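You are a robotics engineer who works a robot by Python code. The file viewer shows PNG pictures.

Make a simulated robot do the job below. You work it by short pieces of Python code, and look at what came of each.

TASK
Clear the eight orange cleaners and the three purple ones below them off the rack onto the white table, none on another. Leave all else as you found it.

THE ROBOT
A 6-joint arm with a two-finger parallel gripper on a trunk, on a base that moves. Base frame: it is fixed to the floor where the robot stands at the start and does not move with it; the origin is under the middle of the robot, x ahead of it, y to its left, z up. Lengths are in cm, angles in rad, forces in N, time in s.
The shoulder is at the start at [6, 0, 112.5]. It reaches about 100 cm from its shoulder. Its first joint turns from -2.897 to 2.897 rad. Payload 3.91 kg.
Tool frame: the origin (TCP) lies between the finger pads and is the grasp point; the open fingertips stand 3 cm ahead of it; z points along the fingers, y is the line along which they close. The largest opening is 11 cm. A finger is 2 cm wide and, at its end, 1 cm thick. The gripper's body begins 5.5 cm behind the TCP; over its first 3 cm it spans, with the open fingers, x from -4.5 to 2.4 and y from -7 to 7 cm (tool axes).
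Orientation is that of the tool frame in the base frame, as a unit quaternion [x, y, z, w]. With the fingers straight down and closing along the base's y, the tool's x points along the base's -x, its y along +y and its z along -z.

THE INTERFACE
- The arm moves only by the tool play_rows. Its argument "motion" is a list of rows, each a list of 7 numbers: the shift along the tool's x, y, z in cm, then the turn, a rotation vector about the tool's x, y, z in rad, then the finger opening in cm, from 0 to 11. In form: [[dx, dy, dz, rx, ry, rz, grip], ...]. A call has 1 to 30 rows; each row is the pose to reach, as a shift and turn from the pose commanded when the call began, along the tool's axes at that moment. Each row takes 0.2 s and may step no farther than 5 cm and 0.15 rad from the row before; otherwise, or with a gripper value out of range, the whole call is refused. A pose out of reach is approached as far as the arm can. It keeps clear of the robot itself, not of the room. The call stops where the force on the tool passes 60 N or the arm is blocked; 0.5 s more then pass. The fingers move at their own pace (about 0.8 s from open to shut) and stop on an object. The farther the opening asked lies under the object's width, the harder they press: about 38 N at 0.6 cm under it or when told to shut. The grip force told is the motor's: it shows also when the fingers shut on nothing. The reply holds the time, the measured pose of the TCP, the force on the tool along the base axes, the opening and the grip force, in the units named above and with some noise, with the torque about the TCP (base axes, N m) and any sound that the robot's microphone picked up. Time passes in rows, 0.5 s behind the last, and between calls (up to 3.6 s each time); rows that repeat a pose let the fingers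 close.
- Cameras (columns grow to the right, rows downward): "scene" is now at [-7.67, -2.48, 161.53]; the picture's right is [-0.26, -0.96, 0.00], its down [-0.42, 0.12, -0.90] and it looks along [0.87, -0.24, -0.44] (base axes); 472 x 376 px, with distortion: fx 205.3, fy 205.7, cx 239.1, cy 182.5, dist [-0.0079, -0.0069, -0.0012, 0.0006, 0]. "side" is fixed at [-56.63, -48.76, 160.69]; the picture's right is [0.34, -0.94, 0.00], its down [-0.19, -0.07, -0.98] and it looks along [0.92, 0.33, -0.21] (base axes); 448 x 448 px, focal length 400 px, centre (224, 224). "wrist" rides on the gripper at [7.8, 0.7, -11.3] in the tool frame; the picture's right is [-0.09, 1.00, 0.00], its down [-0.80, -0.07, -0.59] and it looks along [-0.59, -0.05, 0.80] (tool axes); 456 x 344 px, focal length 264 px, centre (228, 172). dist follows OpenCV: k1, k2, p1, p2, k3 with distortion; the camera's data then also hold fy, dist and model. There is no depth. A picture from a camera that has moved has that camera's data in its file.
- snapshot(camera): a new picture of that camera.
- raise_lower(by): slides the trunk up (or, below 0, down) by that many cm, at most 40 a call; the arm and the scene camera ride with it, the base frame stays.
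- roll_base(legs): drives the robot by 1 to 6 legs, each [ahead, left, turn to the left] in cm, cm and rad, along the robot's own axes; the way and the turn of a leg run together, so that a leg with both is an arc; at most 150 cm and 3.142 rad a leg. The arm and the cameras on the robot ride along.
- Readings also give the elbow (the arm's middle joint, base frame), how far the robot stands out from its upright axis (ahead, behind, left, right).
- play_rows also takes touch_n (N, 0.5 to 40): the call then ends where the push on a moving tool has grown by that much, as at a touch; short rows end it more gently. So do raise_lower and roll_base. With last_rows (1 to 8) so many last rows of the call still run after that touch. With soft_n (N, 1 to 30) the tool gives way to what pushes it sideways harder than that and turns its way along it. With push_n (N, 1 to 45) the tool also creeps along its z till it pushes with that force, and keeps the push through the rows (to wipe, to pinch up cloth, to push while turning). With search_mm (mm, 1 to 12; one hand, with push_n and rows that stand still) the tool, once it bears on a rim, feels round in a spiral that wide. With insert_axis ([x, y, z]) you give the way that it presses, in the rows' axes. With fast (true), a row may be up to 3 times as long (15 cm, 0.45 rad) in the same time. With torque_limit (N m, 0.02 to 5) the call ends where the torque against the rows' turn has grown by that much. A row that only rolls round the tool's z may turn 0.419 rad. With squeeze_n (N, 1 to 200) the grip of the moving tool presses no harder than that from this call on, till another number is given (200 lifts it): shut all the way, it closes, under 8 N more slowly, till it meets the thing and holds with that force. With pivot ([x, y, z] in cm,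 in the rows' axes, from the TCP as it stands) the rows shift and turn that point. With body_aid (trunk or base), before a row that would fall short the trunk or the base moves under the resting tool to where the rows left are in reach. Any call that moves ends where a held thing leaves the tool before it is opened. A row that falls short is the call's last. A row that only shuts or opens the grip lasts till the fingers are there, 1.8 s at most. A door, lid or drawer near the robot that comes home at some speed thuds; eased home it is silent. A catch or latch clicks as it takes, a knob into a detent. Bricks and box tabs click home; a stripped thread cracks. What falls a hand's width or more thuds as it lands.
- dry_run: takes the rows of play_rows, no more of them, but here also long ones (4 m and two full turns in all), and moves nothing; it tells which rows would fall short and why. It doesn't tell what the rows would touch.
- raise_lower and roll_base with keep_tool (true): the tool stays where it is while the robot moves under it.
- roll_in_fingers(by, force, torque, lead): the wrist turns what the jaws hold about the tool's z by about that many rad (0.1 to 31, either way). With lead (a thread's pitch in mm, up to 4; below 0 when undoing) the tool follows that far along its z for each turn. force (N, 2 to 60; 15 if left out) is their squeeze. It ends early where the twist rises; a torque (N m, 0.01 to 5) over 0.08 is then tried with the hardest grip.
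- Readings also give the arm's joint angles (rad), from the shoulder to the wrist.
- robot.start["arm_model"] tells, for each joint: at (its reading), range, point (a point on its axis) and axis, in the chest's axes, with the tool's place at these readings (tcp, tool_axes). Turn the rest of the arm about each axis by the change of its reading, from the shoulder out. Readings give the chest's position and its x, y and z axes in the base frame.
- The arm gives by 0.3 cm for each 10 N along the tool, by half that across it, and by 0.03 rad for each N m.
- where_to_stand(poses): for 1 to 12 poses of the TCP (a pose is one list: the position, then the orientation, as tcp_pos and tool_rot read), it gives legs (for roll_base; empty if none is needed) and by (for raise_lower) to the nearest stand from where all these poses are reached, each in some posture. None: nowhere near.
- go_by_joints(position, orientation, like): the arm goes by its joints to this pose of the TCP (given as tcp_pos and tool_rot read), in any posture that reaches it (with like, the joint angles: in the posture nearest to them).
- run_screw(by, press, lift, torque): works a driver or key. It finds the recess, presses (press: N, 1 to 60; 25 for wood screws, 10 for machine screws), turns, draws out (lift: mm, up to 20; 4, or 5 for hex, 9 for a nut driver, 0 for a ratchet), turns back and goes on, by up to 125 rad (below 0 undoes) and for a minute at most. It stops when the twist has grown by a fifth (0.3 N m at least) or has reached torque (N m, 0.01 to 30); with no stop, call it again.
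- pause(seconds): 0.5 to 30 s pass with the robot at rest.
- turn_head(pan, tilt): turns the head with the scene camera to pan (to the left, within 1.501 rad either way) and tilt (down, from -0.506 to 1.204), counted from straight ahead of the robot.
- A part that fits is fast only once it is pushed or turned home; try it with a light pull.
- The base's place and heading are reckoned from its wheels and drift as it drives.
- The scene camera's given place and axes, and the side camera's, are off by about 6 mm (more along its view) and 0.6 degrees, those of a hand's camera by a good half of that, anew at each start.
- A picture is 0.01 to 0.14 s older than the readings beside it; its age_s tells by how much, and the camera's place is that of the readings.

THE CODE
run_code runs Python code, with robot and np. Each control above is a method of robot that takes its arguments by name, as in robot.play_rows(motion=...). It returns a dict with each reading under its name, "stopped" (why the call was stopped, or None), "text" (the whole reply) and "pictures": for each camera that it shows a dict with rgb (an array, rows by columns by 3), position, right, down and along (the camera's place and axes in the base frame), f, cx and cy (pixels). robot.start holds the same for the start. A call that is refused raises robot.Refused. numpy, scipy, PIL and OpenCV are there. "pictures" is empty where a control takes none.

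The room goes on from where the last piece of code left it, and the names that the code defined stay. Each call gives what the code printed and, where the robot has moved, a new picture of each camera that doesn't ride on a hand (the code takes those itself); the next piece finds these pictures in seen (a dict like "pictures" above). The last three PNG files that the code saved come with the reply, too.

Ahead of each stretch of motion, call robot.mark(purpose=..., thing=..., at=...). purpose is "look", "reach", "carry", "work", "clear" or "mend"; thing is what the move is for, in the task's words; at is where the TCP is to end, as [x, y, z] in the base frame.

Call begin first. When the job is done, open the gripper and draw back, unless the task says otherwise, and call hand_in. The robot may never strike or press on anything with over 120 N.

Request:
begin()

```text
The code runs in /workdir/runs/start0.
time: 0.0
tcp_pos: [22.25, 28.59, 135.14]
tool_rot: [-0.001, 1.0, 0.0, 0.001]
force: [-0.3, 0.4, -0.4]
moment: [0.01, -0.03, -0.01]
finger_gap: 10.99
grip_force: 0.0
joint angles: [-1.253, 0.019, 0.0, 1.412, -0.002, 1.71, 1.251]
elbow: [4.51, -3.84, 155.56]
trunk travel left (down, up): [-54.0, 0.0]
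robot x, y, heading: [-0.13, 0.39, -0.002]
stands out: [28.0, 28.0, 35.6, 28.0]
chest position: [-0.04, 0.19, 112.52]
chest axes: [[1.0, 0.0, 0.0002], [0.0, 1.0, -0.0006], [-0.0002, 0.0006, 1.0]]
head pan, tilt: [-0.267, 0.454]
at 0 s; pictures: scene, side
```

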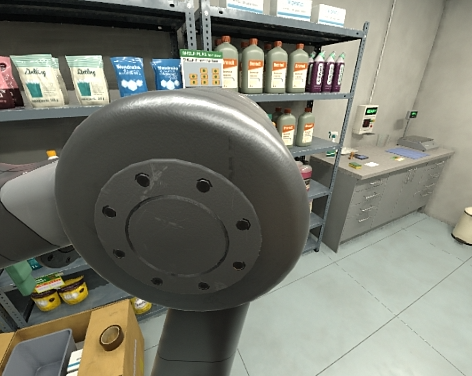

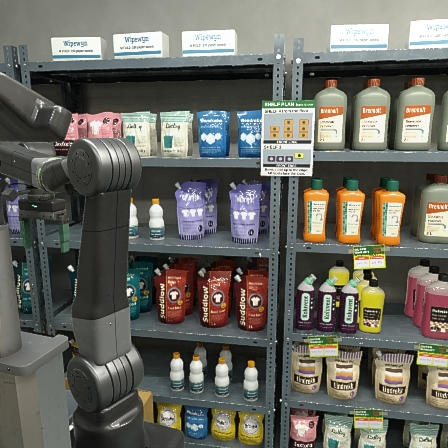

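```python
import json
from PIL import Image
s=robot.start
for k,v in s.items():
    if k not in('pictures','text'): print(k,v)
for c,p in s['pictures'].items():
    print(c,{k:v for k,v in p.items() if k!='rgb'})
def save(p,name,scale=3,crop=None):
    im=Image.fromarray(np.asarray(p['rgb']).astype(np.uint8))
    if crop: im=im.crop(crop)
    im=im.resize((int(im.width*scale),int(im.height*scale)),Image.LANCZOS)
    im.save(name)
save(s['pictures']['side'],'a.png',5,(250,90,448,350))
save(s['pictures']['scene'],'b.png',2.5)
w=robot.snapshot(camera='wrist')
save(w['pictures']['wrist'],'c.png',2)
print(w['text'])
```

```text
stopped None
time 0.0
tcp_pos [22.25, 28.59, 135.14]
tool_rot [-0.001, 1.0, 0.0, 0.001]
force [-0.3, 0.4, -0.4]
moment [0.01, -0.03, -0.01]
finger_gap 10.99
grip_force 0.0
joint angles [-1.253, 0.019, 0.0, 1.412, -0.002, 1.71, 1.251]
elbow [4.51, -3.84, 155.56]
trunk travel left (down, up) [-54.0, 0.0]
robot x, y, heading [-0.13, 0.39, -0.002]
stands out [28.0, 28.0, 35.6, 28.0]
chest position [-0.04, 0.19, 112.52]
chest axes [[1.0, 0.0, 0.0002], [0.0, 1.0, -0.0006], [-0.0002, 0.0006, 1.0]]
head pan, tilt [-0.267, 0.454]
arm_model {'at': [-1.25367, 0.0185, 0.0, 1.4111, -0.00122, 1.71007, 1.25088], 'range': [[-2.86234, 2.86234], [-1.46608, 2.05949], [0.0, 0.0], [0.03491, 2.6529], [-2.86234, 2.86234], [-2.00713, 2.00713], [-3.00197, 3.00197]], 'point': [[6.02, -0.05, -17.99], [6.03, -0.06, 0.01], [6.1, 0.16, 12.91], [4.73, -4.08, 43.09], [8.5, 7.43, 39.77], [22.25, 28.42, 43.23], [22.26, 28.44, 36.23]], 'axis': [[-0.0002, 0.0006, -1.0], [-0.9501, 0.3119, 0.0004], [0.0, 0.0, 0.0], [-0.9501, 0.3119, 0.0004], [0.3088, 0.9406, 0.1411], [-0.9501, 0.312, -0.0008], [0.0015, 0.0019, -1.0]], 'slides': [False, False, False, False, False, False, False], 'tcp': [22.28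, 28.46, 22.73], 'tool_axes': [[-1.0, -0.0026, -0.0015], [-0.0026, 1.0, 0.0019], [0.0015, 0.0019, -1.0]]}
scene {'position': array([ -7.67,  -2.48, 161.53]), 'right': array([-2.645e-01, -9.644e-01,  5.000e-04]), 'down': array([-0.4226,  0.1155, -0.8989]), 'along': array([ 0.8669, -0.238 , -0.4381]), 'f': 205.3, 'cx': 239.1, 'cy': 182.5, 'fy': 205.7, 'dist': array([-0.0079, -0.0069, -0.0012,  0.0006,  0.    ]), 'model': 'radial', 'age_s': 0.029}
wrist {'position': array([ 14.18,  29.24, 146.44]), 'right': array([8.710e-02, 9.962e-01, 8.000e-04]), 'down': array([ 0.8004, -0.0705,  0.5953]), 'along': array([ 0.5931, -0.0512, -0.8036]), 'f': 264.2, 'cx': 228.0, 'cy': 172.0, 'age_s': 0.031}
side {'position': array([-56.63, -48.76, 160.69]), 'right': array([ 0.3384, -0.941 ,  0.    ]), 'down': array([-0.194 , -0.0698, -0.9785]), 'along': array([ 0.9208,  0.3311, -0.2062]), 'f': 400.4, 'cx': 224.0, 'cy': 224.0, 'age_s': 0.038}
taken
at 0 s; pictures: a.png, b.png, c.png
```

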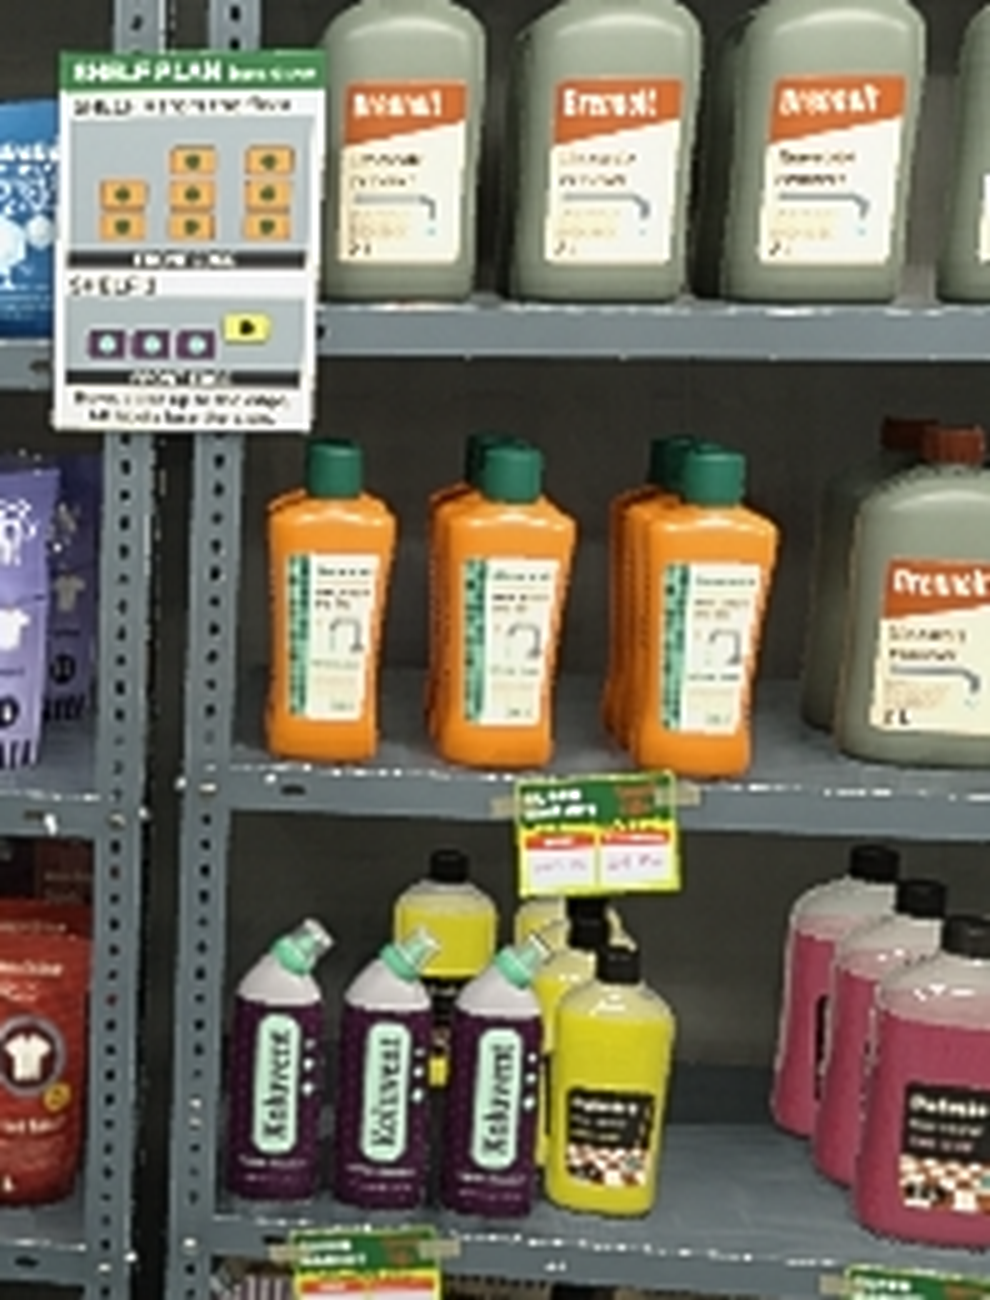

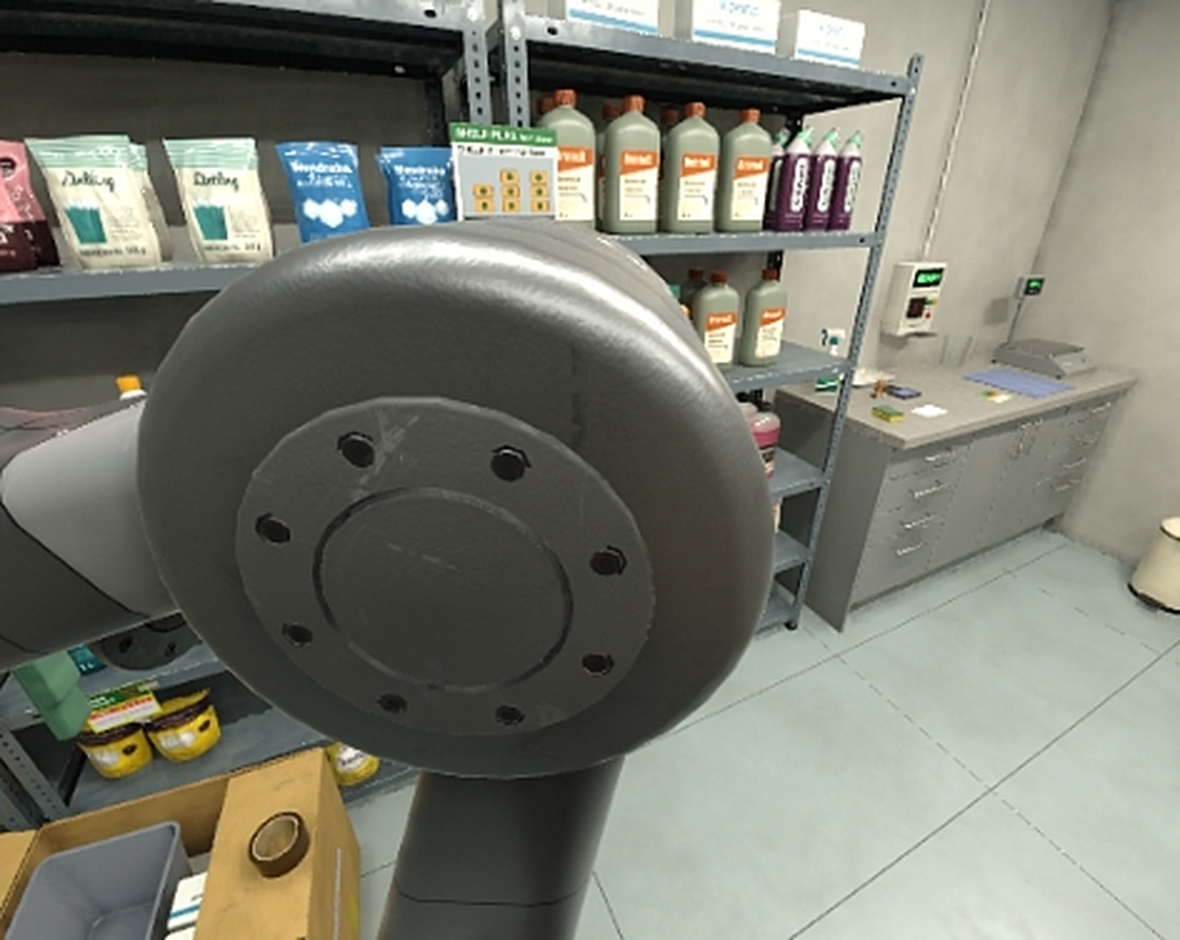

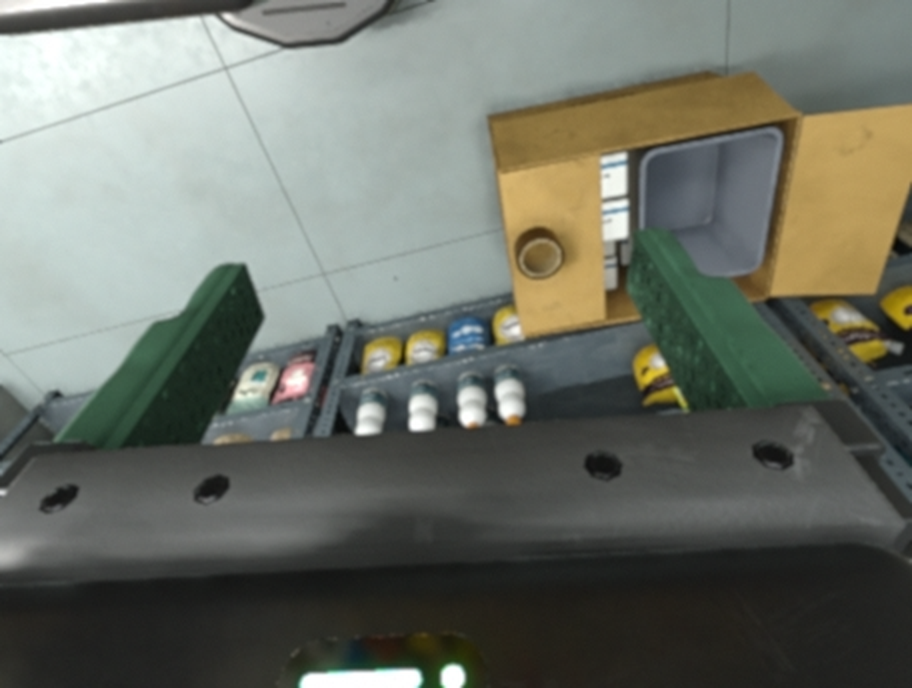

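```python
robot.mark(purpose="look", thing="white table", at=s['tcp_pos'])
r=robot.turn_head(pan=-1.45, tilt=0.5)
print(r['text'])
P1=r['pictures'].get('scene') or robot.snapshot(camera='scene')['pictures']['scene']
save(P1,'a.png',2.5)
```

```text
time: 1.8
tcp_pos: [22.27, 28.59, 135.11]
tool_rot: [-0.002, 1.0, 0.0, 0.001]
force: [-0.3, -0.4, 0.3]
moment: [-0.03, 0.02, 0.04]
finger_gap: 10.99
grip_force: 0.1
joint angles: [-1.253, 0.019, 0.0, 1.412, -0.002, 1.709, 1.25]
elbow: [4.51, -3.84, 155.56]
trunk travel left (down, up): [-54.0, 0.0]
robot x, y, heading: [-0.13, 0.39, -0.002]
stands out: [28.0, 28.0, 35.6, 28.0]
chest position: [-0.04, 0.19, 112.52]
chest axes: [[1.0, 0.0, 0.0003], [0.0, 1.0, -0.0005], [-0.0003, 0.0005, 1.0]]
head pan, tilt: [-1.45, 0.501]
at 2 s; pictures: scene, side, a.png
```

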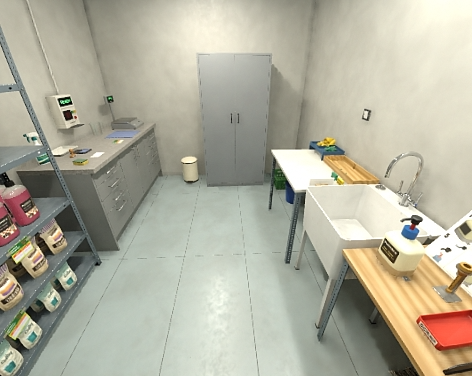

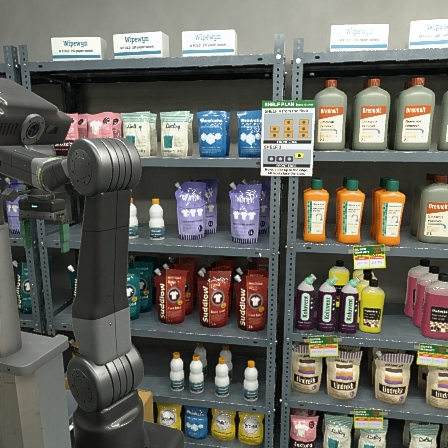

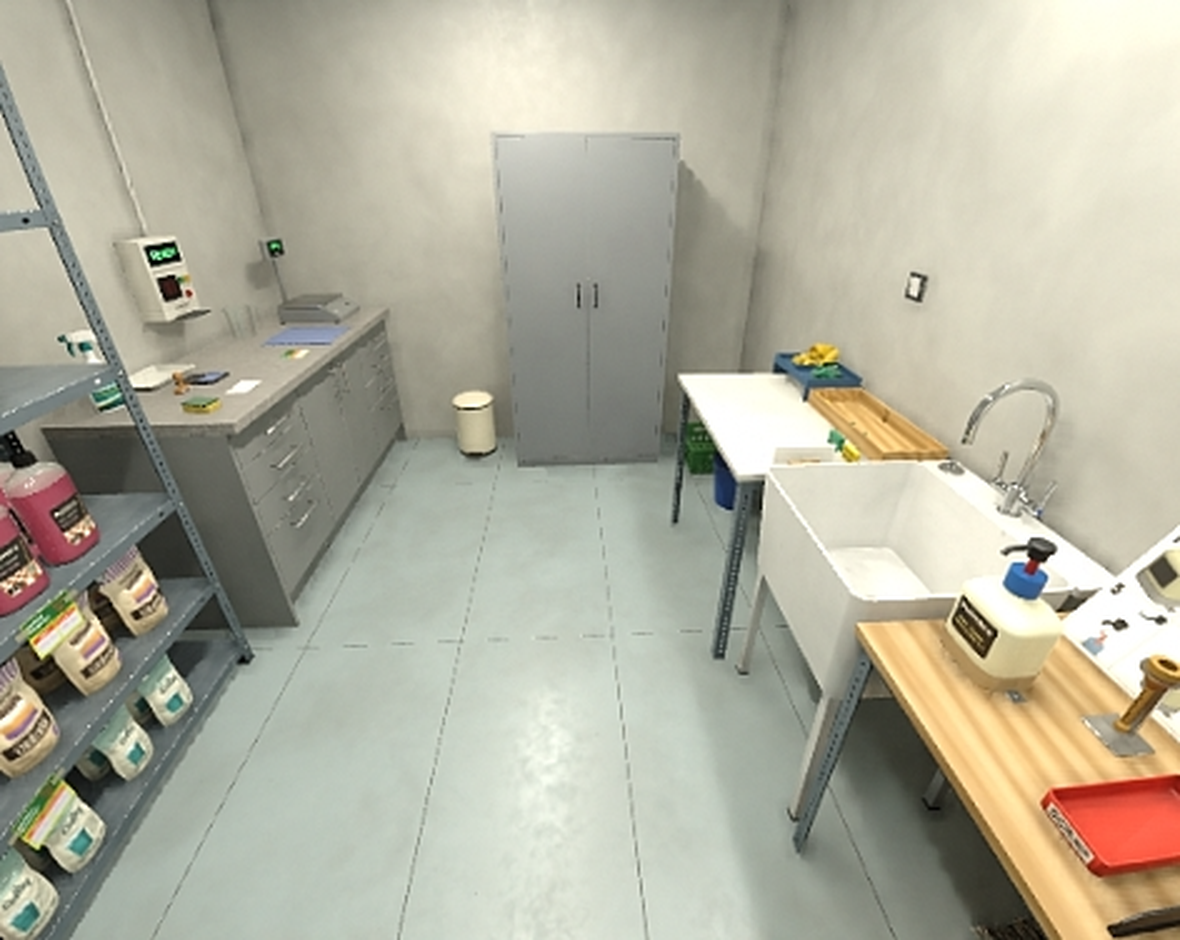

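```python
import cv2
from scipy.spatial.transform import Rotation as R
np.set_printoptions(precision=2,suppress=True,linewidth=160)
def ray(p,u,v):
    x=(u-p['cx'])/p['f']; y=(v-p['cy'])/p.get('fy',p['f'])
    if 'dist' in p:
        K=np.array([[p['f'],0,p['cx']],[0,p['fy'],p['cy']],[0,0,1.]])
        x,y=cv2.undistortPoints(np.array([[[u,v]]],float),K,np.array(p['dist'],float))[0,0]
    d=np.array(p['right'])*x+np.array(p['down'])*y+np.array(p['along'])
    return np.array(p['position'],float),d/np.linalg.norm(d)
def onz(p,u,v,z):
    o,d=ray(p,u,v); return o+d*(z-o[2])/d[2]
def onplane(p,u,v,n,c):
    o,d=ray(p,u,v); n=np.array(n,float); return o+d*(c-o@n)/(d@n)
def proj(p,X):
    X=np.atleast_2d(np.array(X,float))-p['position']
    c=np.stack([X@p['right'],X@p['down'],X@p['along']],1)
    x=c[:,0]/c[:,2];y=c[:,1]/c[:,2]
    if 'dist' in p:
        k1,k2,p1,p2,k3=p['dist'];r2=x*x+y*y;f=1+k1*r2+k2*r2*r2
        x,y=x*f+2*p1*x*y+p2*(r2+2*x*x),y*f+p1*(r2+2*y*y)+2*p2*x*y
    return np.stack([p['cx']+p['f']*x,p['cy']+p.get('fy',p['f'])*y],1)
def tri(*obs):
    A=np.zeros((3,3));b=np.zeros(3);rs=[]
    for p,u,v in obs:
        o,d=ray(p,u,v);M=np.eye(3)-np.outer(d,d);A+=M;b+=M@o;rs.append((o,M))
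    X=np.linalg.solve(A,b)
    return X,[round(float(np.linalg.norm(M@(X-o))),2) for o,M in rs]
S0=s['pictures']['scene'];SD=s['pictures']['side'];W0=w['pictures']['wrist']
print({k:v for k,v in P1.items() if k!='rgb'})
for n,(u,v) in dict(rackfoot=(247,661),cab=(297,624),cabfar=(405,440),tl1=(718,657),tl2=(674,523),sink1=(742,672),sink2=(795,818),wood=(800,851),l1a=(398,938),l1b=(500,450),l2a=(648,938),l2b=(595,470),cupb1=(518,466),cupb2=(658,461)).items():
    print(n,onz(P1,u/2.5,v/2.5,0))
print('rackfoot S0',onz(S0,793/2.5,628/2.5,0))
for n,(u,v) in dict(r1=(335,328),r2=(354,324),r3=(52,395),box=(712,72)).items(): print(n,onz(W0,u/2,v/2,0))
print('plan TL',tri((S0,450/2.5,123/2.5),(SD,250+60/5,90+50/5)))
print('plan TR',tri((S0,557/2.5,130/2.5),(SD,250+328/5,90+50/5)))
save(P1,'a.png',7,(255,120,395,280))
```

```text
{'position': array([-15.89,  -9.46, 161.08]), 'right': array([-0.99, -0.12, -0.  ]), 'down': array([-0.06,  0.48, -0.88]), 'along': array([ 0.11, -0.87, -0.48]), 'f': 205.3, 'cx': 239.1, 'cy': 182.5, 'fy': 205.7, 'dist': array([-0.01, -0.01, -0.  ,  0.  ,  0.  ]), 'model': 'radial', 'age_s': 0.026}
rackfoot [ 132.63 -124.9     0.  ]
cab [ 125.17 -144.56    0.  ]
cabfar [ 155.59 -309.48    0.  ]
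tl1 [ -45.28 -149.02    0.  ]
tl2 [ -29.35 -234.06    0.  ]
sink1 [ -53.56 -143.16    0.  ]
sink2 [-62.64 -94.07   0.  ]
wood [-62.27 -85.6    0.  ]
l1a [ 38.48 -54.47   0.  ]
l1b [  85.61 -303.07    0.  ]
l2a [-21.7  -62.12   0.  ]
l2b [  19.09 -284.33    0.  ]
cupb1 [  68.12 -283.46    0.  ]
cupb2 [ -19.75 -300.59    0.  ]
rackfoot S0 [ 128.75 -126.38    0.  ]
r1 [111.99 -20.15   0.  ]
r2 [110.94 -13.44   0.  ]
r3 [ 132.58 -131.5     0.  ]
box [43.65 90.97  0.  ]
plan TL (array([109.2 ,  -5.7 , 176.06]), [0.48, 0.48])
plan TR (array([112.55, -26.82, 175.78]), [0.39, 0.39])
at 2 s; pictures: a.png
```

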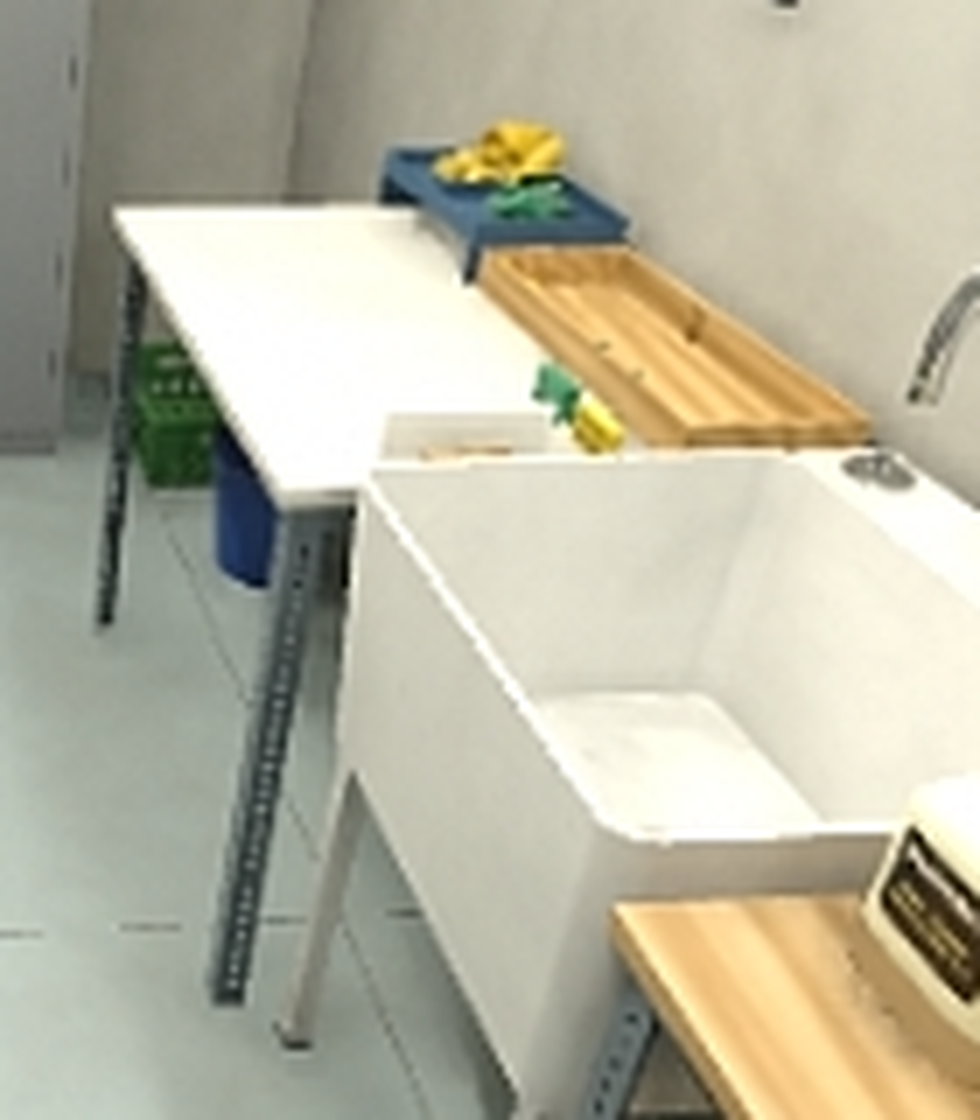

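```python
TH=0.184
def Rz(a): return np.array([[np.cos(a),-np.sin(a),0],[np.sin(a),np.cos(a),0],[0,0,1.]])
def room(X): return Rz(-TH)@np.array(X,float)
U=Rz(TH)[:,0]
def sd(u,v,c=107.5): return room(onplane(SD,250+u/5,90+v/5,U,c))
for n,a in dict(o1bl=(268,755),o1br=(378,760),o1sl=(265,515),o1sr=(397,515),o1wl=(270,680),o1wr=(381,680),capl=(307,470,110.5),capr=(362,470,110.5),captop=(335,445,110.5),cap2=(513,450,110.5),cap3=(716,455,110.5),
   shelf=(400,772,106),shelfb=(400,822,106),up=(500,356,106),upt=(500,308,106),postr=(240,600,106),postl=(190,600,106),grey=(845,700),sh3=(500,1240,106),
   p1l=(228,1180),p1r=(320,1185),p2l=(333,1190),p2r=(425,1195),p3l=(440,1200),p3r=(533,1205),p1b=(275,1203),p1sh=(280,1003),p1top=(313,920,110),y=(548,1190,112),sign=(600,893,105.5),sign2=(370,1235,105.5)).items(): print(n,sd(*a))
for n,(u,v) in dict(c1=(280,492),c2=(113,208)).items(): print(n,room(onplane(P1,255+u/7,120+v/7,U,-70)))
AM=s['arm_model']
q0=np.array(AM['at']);pts=np.array(AM['point']);axs=np.array(AM['axis']);rng=np.array(AM['range'])
def fk(q,full=False):
    Rm=np.eye(3);t=np.zeros(3);P=[]
    for i in range(7):
        P.append(Rm@pts[i]+t)
        if i==2: continue
        Ri=R.from_rotvec(axs[i]/np.linalg.norm(axs[i])*(q[i]-q0[i])).as_matrix()
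        t=Rm@(pts[i]-Ri@pts[i])+t;Rm=Rm@Ri
    p=Rm@np.array(AM['tcp'])+t;T=Rm@np.array(AM['tool_axes']).T
    return (p,T,np.array(P)) if full else (p,T)
from scipy.optimize import least_squares
idx=[0,1,3,4,5,6]
def ik(p,T,qi):
    def f(x):
        q=np.zeros(7);q[idx]=x;a,B=fk(q)
        return np.r_[(a-p)/20,R.from_matrix(B@T.T).as_rotvec()]
    r=least_squares(f,np.array(qi)[idx]);q=np.zeros(7);q[idx]=r.x
    return q,np.linalg.norm(r.fun)
def toolR(yaw,pitch=0.):
    z=np.array([np.cos(yaw)*np.cos(pitch),np.sin(yaw)*np.cos(pitch),-np.sin(pitch)])
    y=np.array([np.sin(yaw),-np.cos(yaw),0]);return np.stack([np.cross(y,z),y,z],1)
th=np.radians(70)
for z in (129,92):
  for du in (45,50,60,70,80):
    p=Rz(-th)@np.array([du,26,z-112.5])+[6,0,0]
    q,e=ik(p,toolR(-th),[0.7,0.3,0,1.5,2.4,1,0.3]); print(z,du,q,round(e,4),Rz(th)@(fk(q,1)[2][3]-[6,0,0]))
save(SD,'a.png',6,(0,110,150,290))
```

```text
o1bl [107.5  -44.64 117.58]
o1br [107.5  -53.95 117.52]
o1sl [107.5  -43.54 138.54]
o1sr [107.5  -54.42 138.76]
o1wl [107.5  -44.54 124.25]
o1wr [107.5  -53.84 124.57]
capl [110.5  -47.02 142.1 ]
capr [110.5  -51.61 142.18]
captop [110.5  -49.26 144.27]
cap2 [110.5  -63.9  144.07]
cap3 [110.5  -80.13 143.92]
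shelf [106.   -55.69 116.92]
shelfb [106.   -55.92 112.5 ]
up [106.   -61.72 152.11]
upt [106.   -61.48 155.95]
postr [106.   -41.7  131.43]
postl [106.   -37.5  131.31]
grey [107.5  -91.17 124.18]
sh3 [106.   -66.59  74.4 ]
p1l [107.5  -42.67  77.54]
p1r [107.5  -50.87  77.7 ]
p2l [107.5  -52.04  77.3 ]
p2r [107.5  -60.1   77.46]
p3l [107.5  -61.43  77.08]
p3r [107.5  -69.46  77.25]
p1b [107.5  -46.95  75.62]
p1sh [107.5  -46.6   94.88]
p1top [110.   -49.29 101.94]
y [112.   -71.5   76.65]
sign [105.5  -72.65 107.17]
sign2 [105.5  -55.3   74.19]
c1 [ -70.   -141.93   78.4 ]
c2 [ -70.   -235.62   78.47]
129 45 [ 0.52  0.35  0.    2.01  4.01  1.   -0.57] 0.0 [ 7.83  6.48 42.1 ]
129 50 [ 0.61  0.42  0.    1.9   3.94  0.93 -0.55] 0.0 [10.69  7.35 41.32]
129 60 [ 0.74  0.57  0.    1.66  3.85  0.79 -0.54] 0.0 [16.81  8.64 38.98]
129 70 [ 0.83  0.73  0.    1.37  3.83  0.65 -0.58] 0.0 [23.12  9.57 35.38]
129 80 [ 0.88  0.92  0.    1.02  3.92  0.5  -0.71] 0.0 [29.57 10.44 29.92]
92 45 [0.55 1.33 0.   1.93 3.82 1.67 0.08] 0.0 [31.79 25.28 15.13]
92 50 [0.64 1.32 0.   1.82 3.73 1.57 0.  ] 0.0 [33.79 22.29 15.5 ]
92 60 [ 0.76  1.33  0.    1.58  3.61  1.36 -0.1 ] 0.0 [36.47 17.99 15.01]
92 70 [ 0.84  1.39  0.    1.28  3.56  1.14 -0.18] 0.0 [38.55 15.23 12.69]
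92 80 [ 0.9   1.5   0.    0.92  3.56  0.89 -0.27] 0.0 [40.44 13.38  8.05]
at 2 s; pictures: a.png
```

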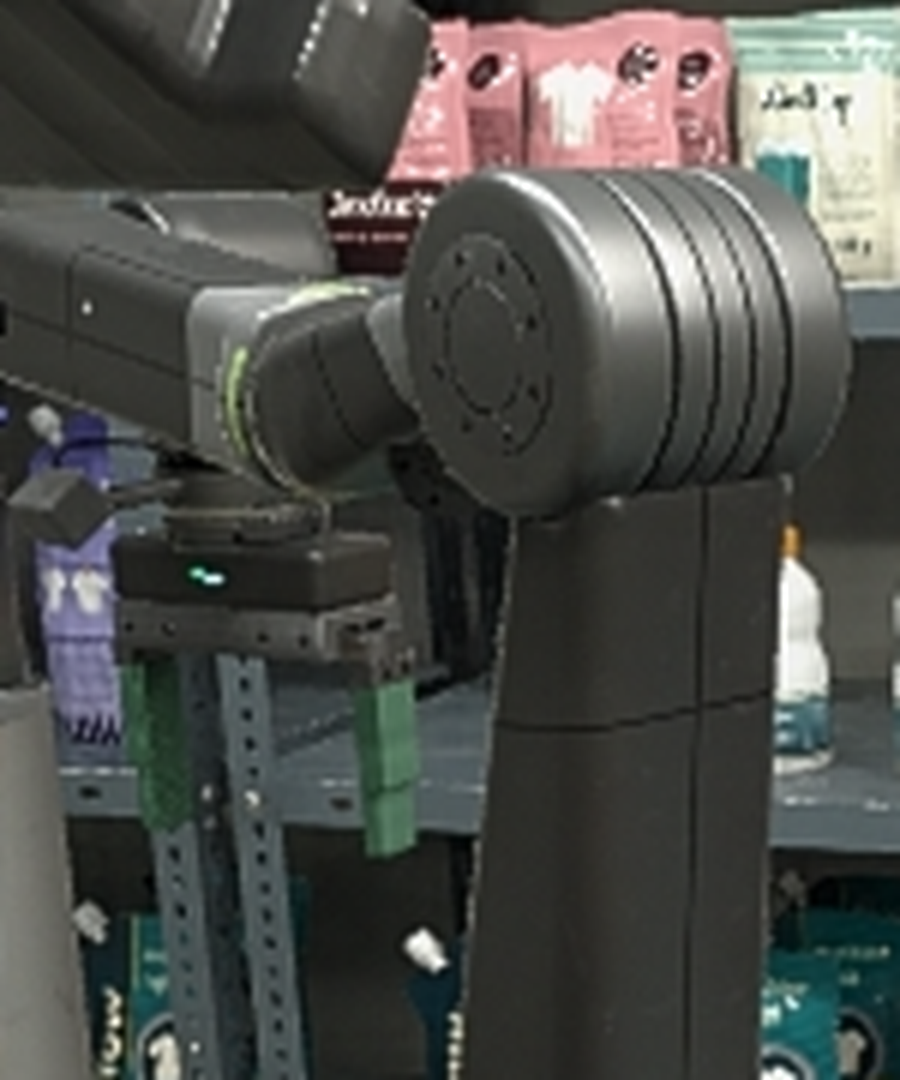

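```python
def wrap(a): return (a+np.pi)%(2*np.pi)-np.pi
def arc(b0,b1):
    ph=b1[2]-b0[2];d=Rz(-b0[2]-ph/2)[:2,:2]@(np.array(b1[:2])-b0[:2])
    k=1 if abs(ph)<1e-6 else ph/(2*np.sin(ph/2))
    return [float(d[0]*k),float(d[1]*k),float(ph)]
b0=np.array(r['robot x, y, heading'])
t=Rz(TH)@[46,-93.6,0];b1=np.array([t[0],t[1],TH+np.radians(70)])
leg=arc(b0,b1);print(leg)
at=Rz(b1[2])@np.array(r['tcp_pos'])+[b1[0],b1[1],0]
robot.mark(purpose="reach", thing="orange cleaner", at=at.tolist())
r=robot.roll_base(legs=[leg]);print(r['text'])
r=robot.turn_head(pan=-0.72,tilt=0.5)
A1=robot.snapshot(camera='scene')['pictures']['scene'];save(A1,'a.png',2.5)
```

```text
[-7.089687833074856, -113.63303921788601, 1.4077304763960306]
time: 7.7
tcp_pos: [37.39, -56.81, 135.18]
tool_rot: [-0.648, 0.761, 0.0, 0.001]
force: [0.3, -0.1, 0.5]
moment: [-0.02, 0.03, -0.04]
finger_gap: 10.99
grip_force: 0.1
joint angles: [-1.253, 0.019, 0.0, 1.412, -0.002, 1.709, 1.25]
elbow: [66.78, -79.51, 155.93]
trunk travel left (down, up): [-54.0, 0.0]
robot x, y, heading: [62.36, -83.36, 1.404]
stands out: [28.0, 28.0, 35.6, 28.0]
chest position: [62.06, -83.46, 112.4]
chest axes: [[0.1607, 0.987, 0.0003], [-0.987, 0.1607, -0.0008], [-0.0008, -0.0001, 1.0]]
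head pan, tilt: [-1.45, 0.501]
cut short: leg 1
at 9 s; pictures: scene, side, a.png
```

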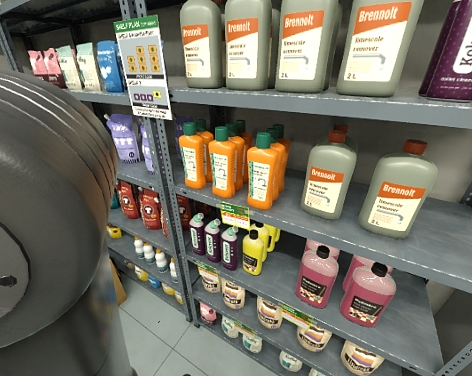

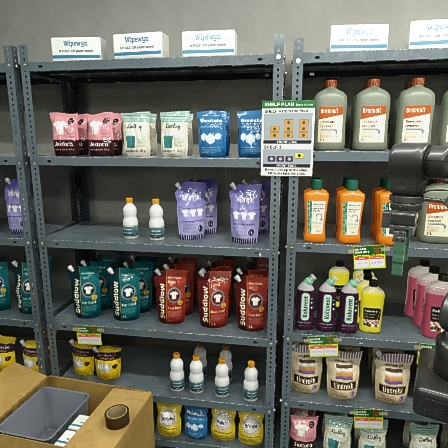

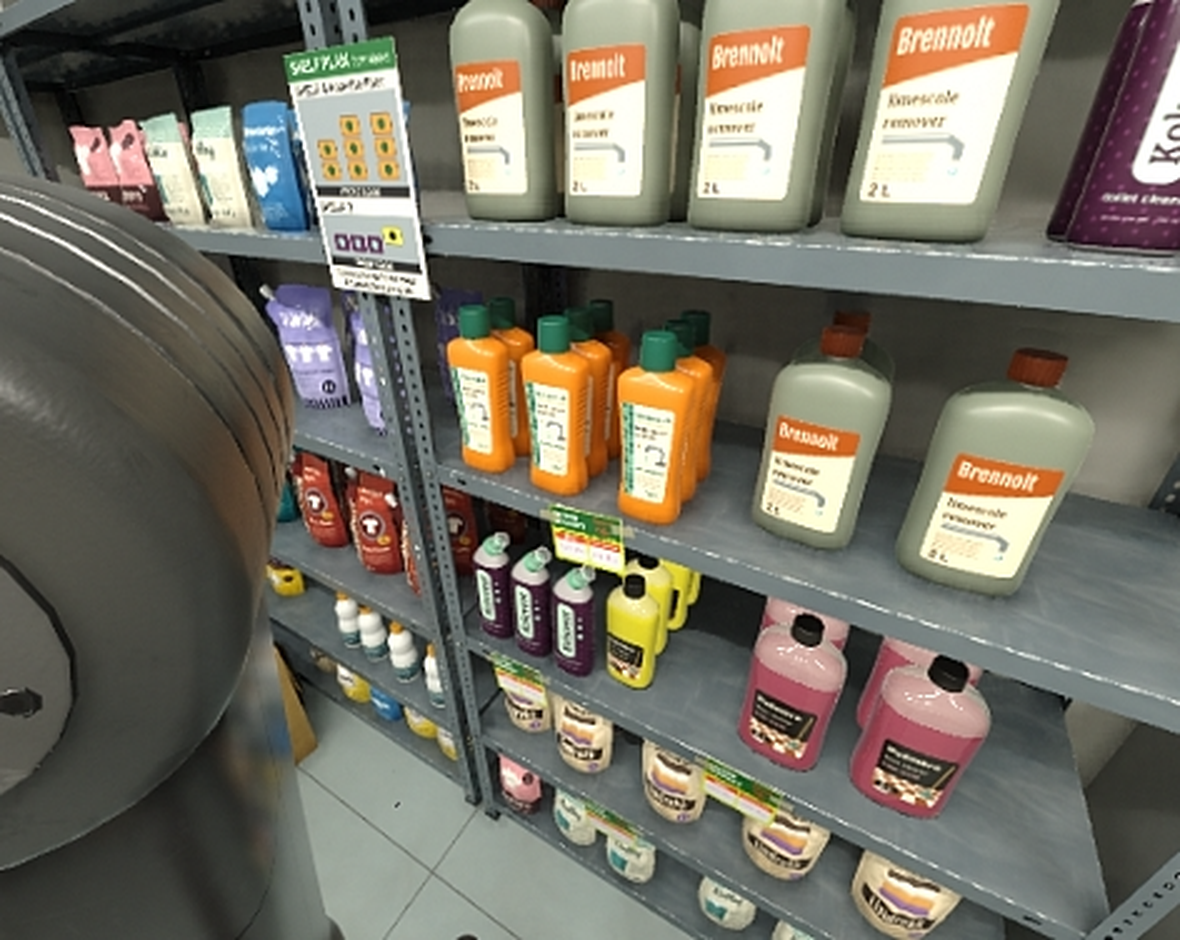

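```python
def avg(cam,n=4):
    ps=[robot.snapshot(camera=cam)['pictures'][cam] for _ in range(n)]
    p=dict(ps[-1]);p['rgb']=np.mean([np.asarray(x['rgb'],float) for x in ps],0).round().astype(np.uint8);return p
A1=avg('scene');SD=avg('side')
save(A1,'a.png',8,(165,105,305,220))
save(A1,'b.png',10,(175,195,285,295))
save(SD,'c.png',10,(285,255,395,350))
```

```text
at 9 s; pictures: a.png, b.png, c.png
```

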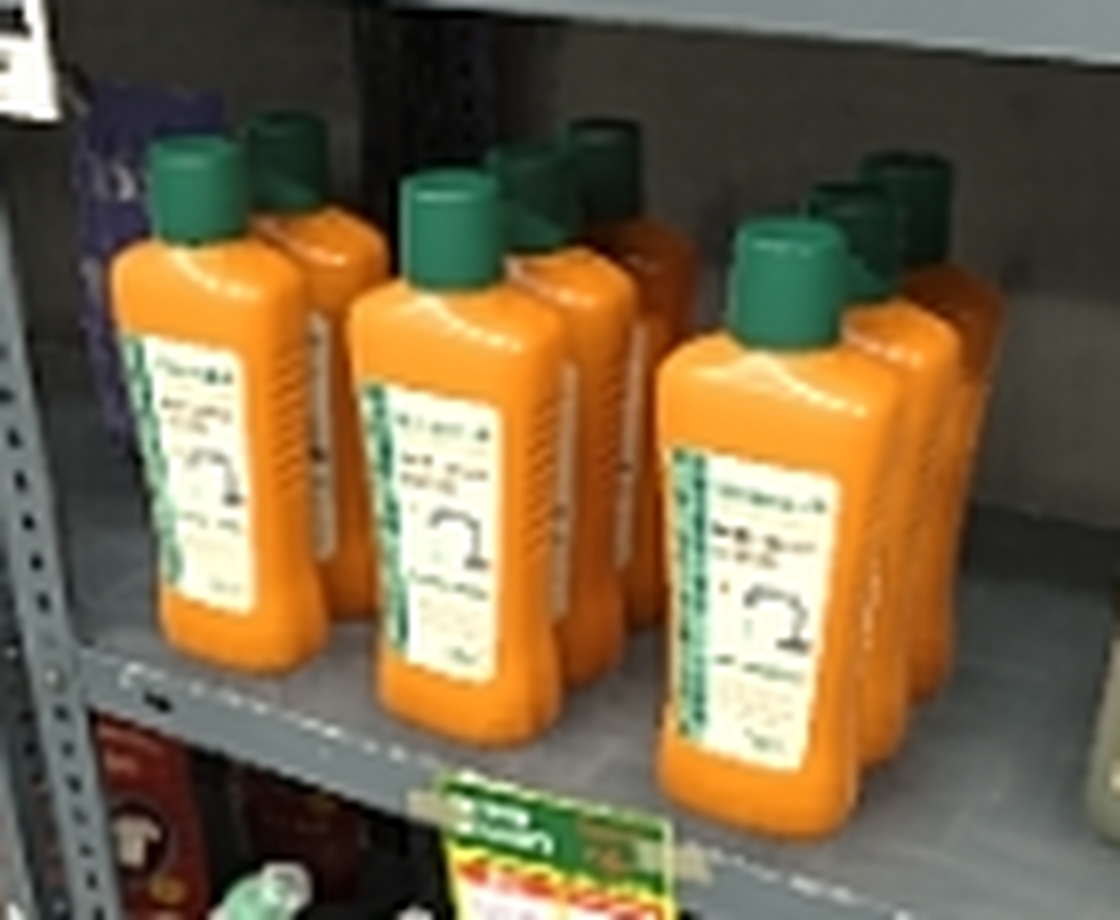

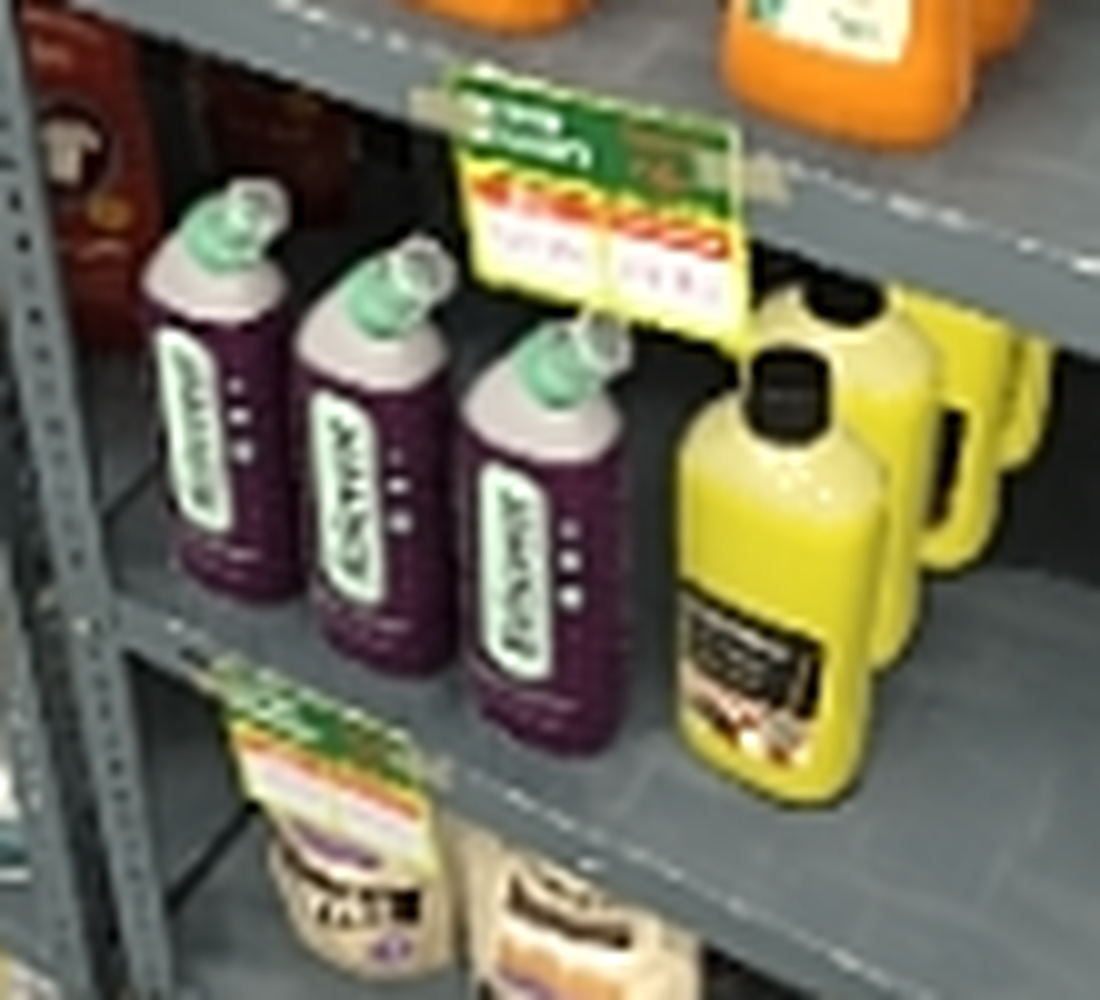

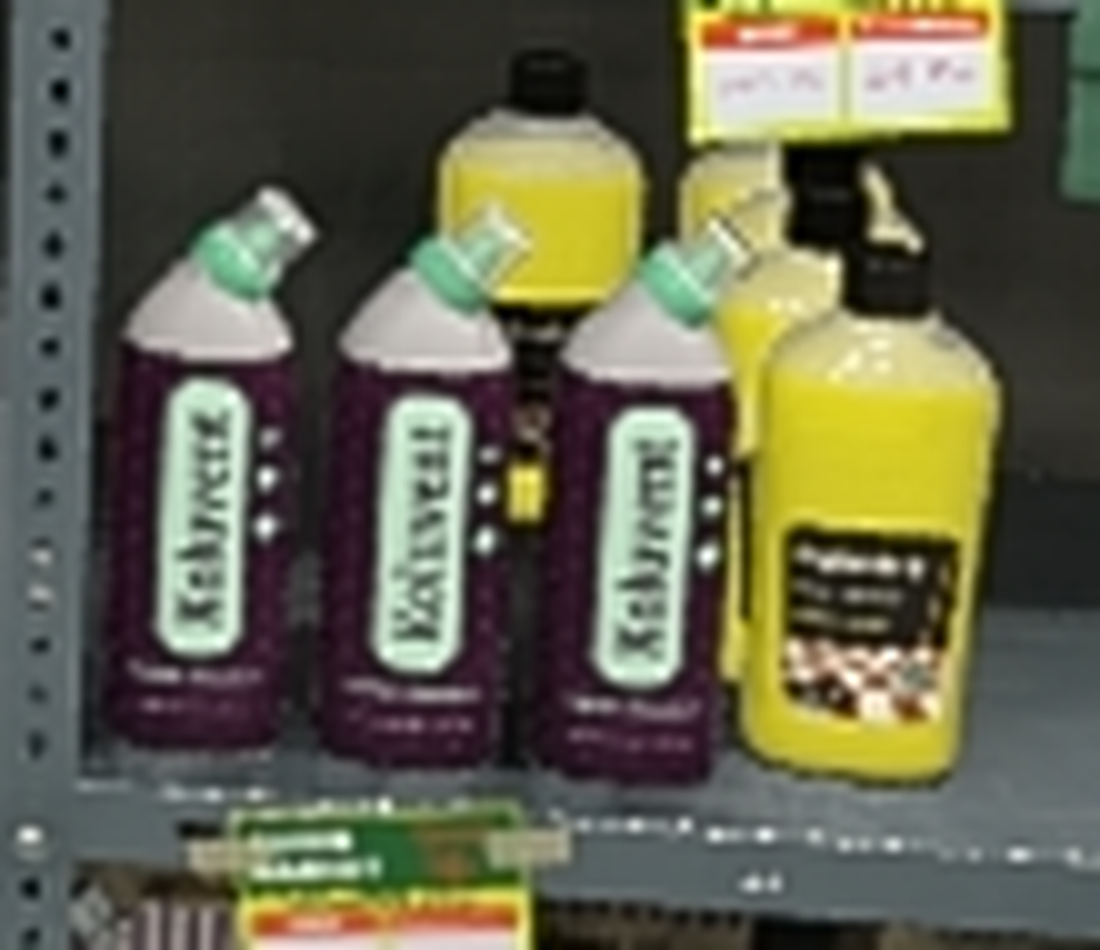

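```python
SD0=s['pictures']['side']
a=lambda u,v:(A1,165+u/8,105+v/8); b=lambda u,v:(A1,175+u/10,195+v/10); c=lambda u,v:(SD,285+u/10,255+v/10); d=lambda u,v:(SD0,250+u/5,90+v/5); e=lambda u,v:(A1,u/2.5,v/2.5)
for n,o in dict(L1=(a(196,148),d(335,445)),M1=(a(452,183),d(513,450)),R1=(a(791,235),d(716,455)),planBR=(e(431,299),d(313,430)),planTR=(e(394,38),d(328,50)),planBL=(e(333,290),d(54,428)),signTR=(b(735,125),d(675,772)),signTL=(b(447,65),d(514,780)),
  p1=(b(258,205),c(288,213)),p2=(b(426,265),c(508,228)),p3=(b(605,342),c(733,240)),ycap=(b(790,368),c(888,250))).items():
    X,er=tri(*o);print(n,room(X),er)
zt=144
for n,o in dict(L1=a(196,148),L2=a(284,122),M1=a(452,183),M2=a(533,153),M3=a(600,127),R1=a(791,235),R2=a(855,195),R3=a(908,163),capl=a(735,235),capr=a(848,238)).items(): print(n,room(onz(*o,zt)))
for z,l in ((116.9,[e(440,459),e(720,556),e(1178,703)]),(155.9,[e(424,222),e(800,240),e(1178,256)]),(74.4,[e(470,632),e(1060,905)])):
    print(z,[room(onz(*o,z)) for o in l])
print(r['text'])
```

```text
L1 [109.22 -49.31 143.76] [0.64, 0.64]
M1 [109.38 -63.87 143.67] [0.53, 0.53]
R1 [109.41 -80.04 143.51] [0.54, 0.54]
planBR [103.07 -47.02 145.82] [0.34, 0.34]
planTR [103.52 -46.77 175.75] [0.22, 0.22]
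planBL [102.43 -25.97 145.52] [0.57, 0.57]
signTR [103.7  -77.86 117.88] [0.67, 0.67]
signTL [103.77 -65.18 116.49] [0.8, 0.8]
p1 [108.66 -50.21 100.66] [0.78, 0.78]
p2 [108.94 -59.72 100.49] [0.71, 0.71]
p3 [108.56 -69.36 100.5 ] [0.88, 0.88]
ycap [112.25 -76.64  99.2 ] [0.84, 0.84]
L1 [106.25 -52.08 144.  ]
L2 [112.6  -52.13 144.  ]
M1 [106.45 -65.9  144.  ]
M2 [112.82 -66.1  144.  ]
M3 [119.02 -66.15 144.  ]
R1 [105.96 -81.55 144.  ]
R2 [112.78 -81.52 144.  ]
R3 [119.17 -81.55 144.  ]
capl [104.93 -79.69 144.  ]
capr [106.61 -83.59 144.  ]
116.9 [array([104.67, -41.62, 116.9 ]), array([102.87, -93.19, 116.9 ]), array([ 102.54, -139.08,  116.9 ])]
155.9 [array([100.51, -50.54, 155.9 ]), array([101.86, -96.47, 155.9 ]), array([ 107.79, -124.57,  155.9 ])]
74.4 [array([104.31, -42.22,  74.4 ]), array([ 105.39, -145.68,   74.4 ])]
time: 9.2
tcp_pos: [37.42, -56.82, 135.19]
tool_rot: [-0.648, 0.761, 0.0, 0.001]
force: [-0.5, -0.4, -0.1]
moment: [-0.01, -0.02, -0.01]
finger_gap: 10.99
grip_force: 0.1
joint angles: [-1.253, 0.019, 0.0, 1.412, -0.002, 1.709, 1.25]
elbow: [66.78, -79.51, 155.93]
trunk travel left (down, up): [-54.0, 0.0]
robot x, y, heading: [62.36, -83.36, 1.402]
stands out: [28.0, 28.0, 35.6, 28.0]
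chest position: [62.08, -83.47, 112.4]
chest axes: [[0.1608, 0.987, 0.0002], [-0.987, 0.1608, -0.0005], [-0.0006, -0.0002, 1.0]]
head pan, tilt: [-0.721, 0.501]
at 9 s; pictures: none, as the robot has not moved
```

```python
def toolD(yaw,pitch=0.): return toolR(yaw,pitch)@np.diag([-1.,-1,1])
for z in (141.5,120,103,92):
  for du in (42,48,60,70,78):
    p=Rz(-th)@np.array([du,24,z-112.5])+[6,0,0]
    q,er=ik(p,toolD(-th),[0.7,0.3,0,1.5,0.8,-0.7,-0.5]); print(z,du,q,round(er,4),Rz(th)@(fk(q,1)[2][3]-[6,0,0]))
```

```text
141.5 42 [ 0.37  0.05  0.    1.6   1.5  -0.86 -1.47] 0.0 [-1.77 -2.16 43.2 ]
141.5 48 [ 0.49  0.15  0.    1.5   1.48 -0.74 -1.45] 0.0 [ 1.17  0.96 43.27]
141.5 60 [ 0.67  0.36  0.    1.25  1.5  -0.56 -1.49] 0.0 [ 9.14  5.62 41.96]
141.5 70 [ 0.78  0.56  0.    0.97  1.65 -0.44 -1.66] 0.0 [16.83  7.93 39.12]
141.5 78 [ 0.86  0.73  0.    0.71  1.91 -0.38 -1.93] 0.0 [23.51  8.85 35.31]
120 42 [ 0.29  0.46  0.    1.91  1.09 -1.14 -0.67] 0.0 [ 8.73 11.73 40.77]
120 48 [ 0.41  0.52  0.    1.8   1.   -1.05 -0.66] 0.0 [11.85 12.49 39.75]
120 60 [ 0.59  0.67  0.    1.53  0.9  -0.86 -0.69] 0.0 [18.42 13.5  36.81]
120 70 [ 0.7   0.81  0.    1.25  0.89 -0.7  -0.76] 0.0 [24.04 13.92 33.26]
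120 78 [ 0.77  0.94  0.    0.98  0.97 -0.56 -0.89] 0.0 [28.6  13.96 29.42]
103 42 [ 0.27  0.98  0.    1.91  0.97 -1.43 -0.21] 0.0 [19.15 27.01 27.94]
103 48 [ 0.39  0.99  0.    1.8   0.87 -1.34 -0.26] 0.0 [22.4  24.63 27.73]
103 60 [ 0.57  1.04  0.    1.54  0.73 -1.13 -0.37] 0.0 [27.63 21.01 25.95]
103 70 [ 0.68  1.13  0.    1.26  0.69 -0.94 -0.45] 0.0 [31.48 18.96 22.97]
103 78 [ 0.75  1.22  0.    0.99  0.71 -0.78 -0.55] 0.0 [34.48 17.7  19.41]
92 42 [ 0.26  1.31  0.    1.78  0.96 -1.54 -0.05] 0.0 [23.21 32.89 16.03]
92 48 [ 0.38  1.29  0.    1.68  0.84 -1.46 -0.12] 0.0 [26.83 29.69 16.63]
92 60 [ 0.57  1.3   0.    1.43  0.7  -1.25 -0.26] 0.0 [31.91 24.45 16.2 ]
92 70 [ 0.67  1.36  0.    1.16  0.64 -1.05 -0.36] 0.0 [35.08 21.31 13.95]
92 78 [ 0.74  1.44  0.    0.89  0.65 -0.87 -0.46] 0.0 [37.3  19.34 10.68]
at 9 s; pictures: none, as the robot has not moved
```

```python
def W(p): return Rz(TH)@np.array(p,float)
def brief(r):
    print('stop',r['stopped'],'| t',r['time'],'tcp room',room(r['tcp_pos']),'F',r['force'],'M',r['moment'],'gap',r['finger_gap'],'gf',r['grip_force'],'q',r['joint angles'])
    ex=[l for l in r['text'].split('\n') if l.split(':')[0] not in ('time','tcp_pos','tool_rot','force','moment','finger_gap','grip_force','joint angles','elbow','trunk travel left (down, up)','robot x, y, heading','stands out','chest position','chest axes','head pan, tilt')]
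    if ex: print('   ',ex)
robot.mark(purpose="reach", thing="orange cleaner", at=W([108.5,-64.8,141.3]).tolist())
r=robot.go_by_joints(position=W([95,-64.8,141.3]).tolist(),orientation=R.from_matrix(toolD(TH)).as_quat().tolist(),like=[0.49,0.15,0,1.5,1.48,-0.74,-1.45])
brief(r)
H1=avg('wrist');save(H1,'a.png',2.5)
A2=avg('scene');save(A2,'b.png',2.5)
```

```text
stop None | t 15.6 tcp room [ 95.11 -64.81 141.25] F [0.4, -0.1, -0.4] M [0.04, 0.01, 0.02] gap 10.99 gf 0.1 q [0.497, 0.124, 0.0, 1.532, 1.475, -0.733, -1.44]
at 16 s; pictures: scene, side, a.png, b.png
```

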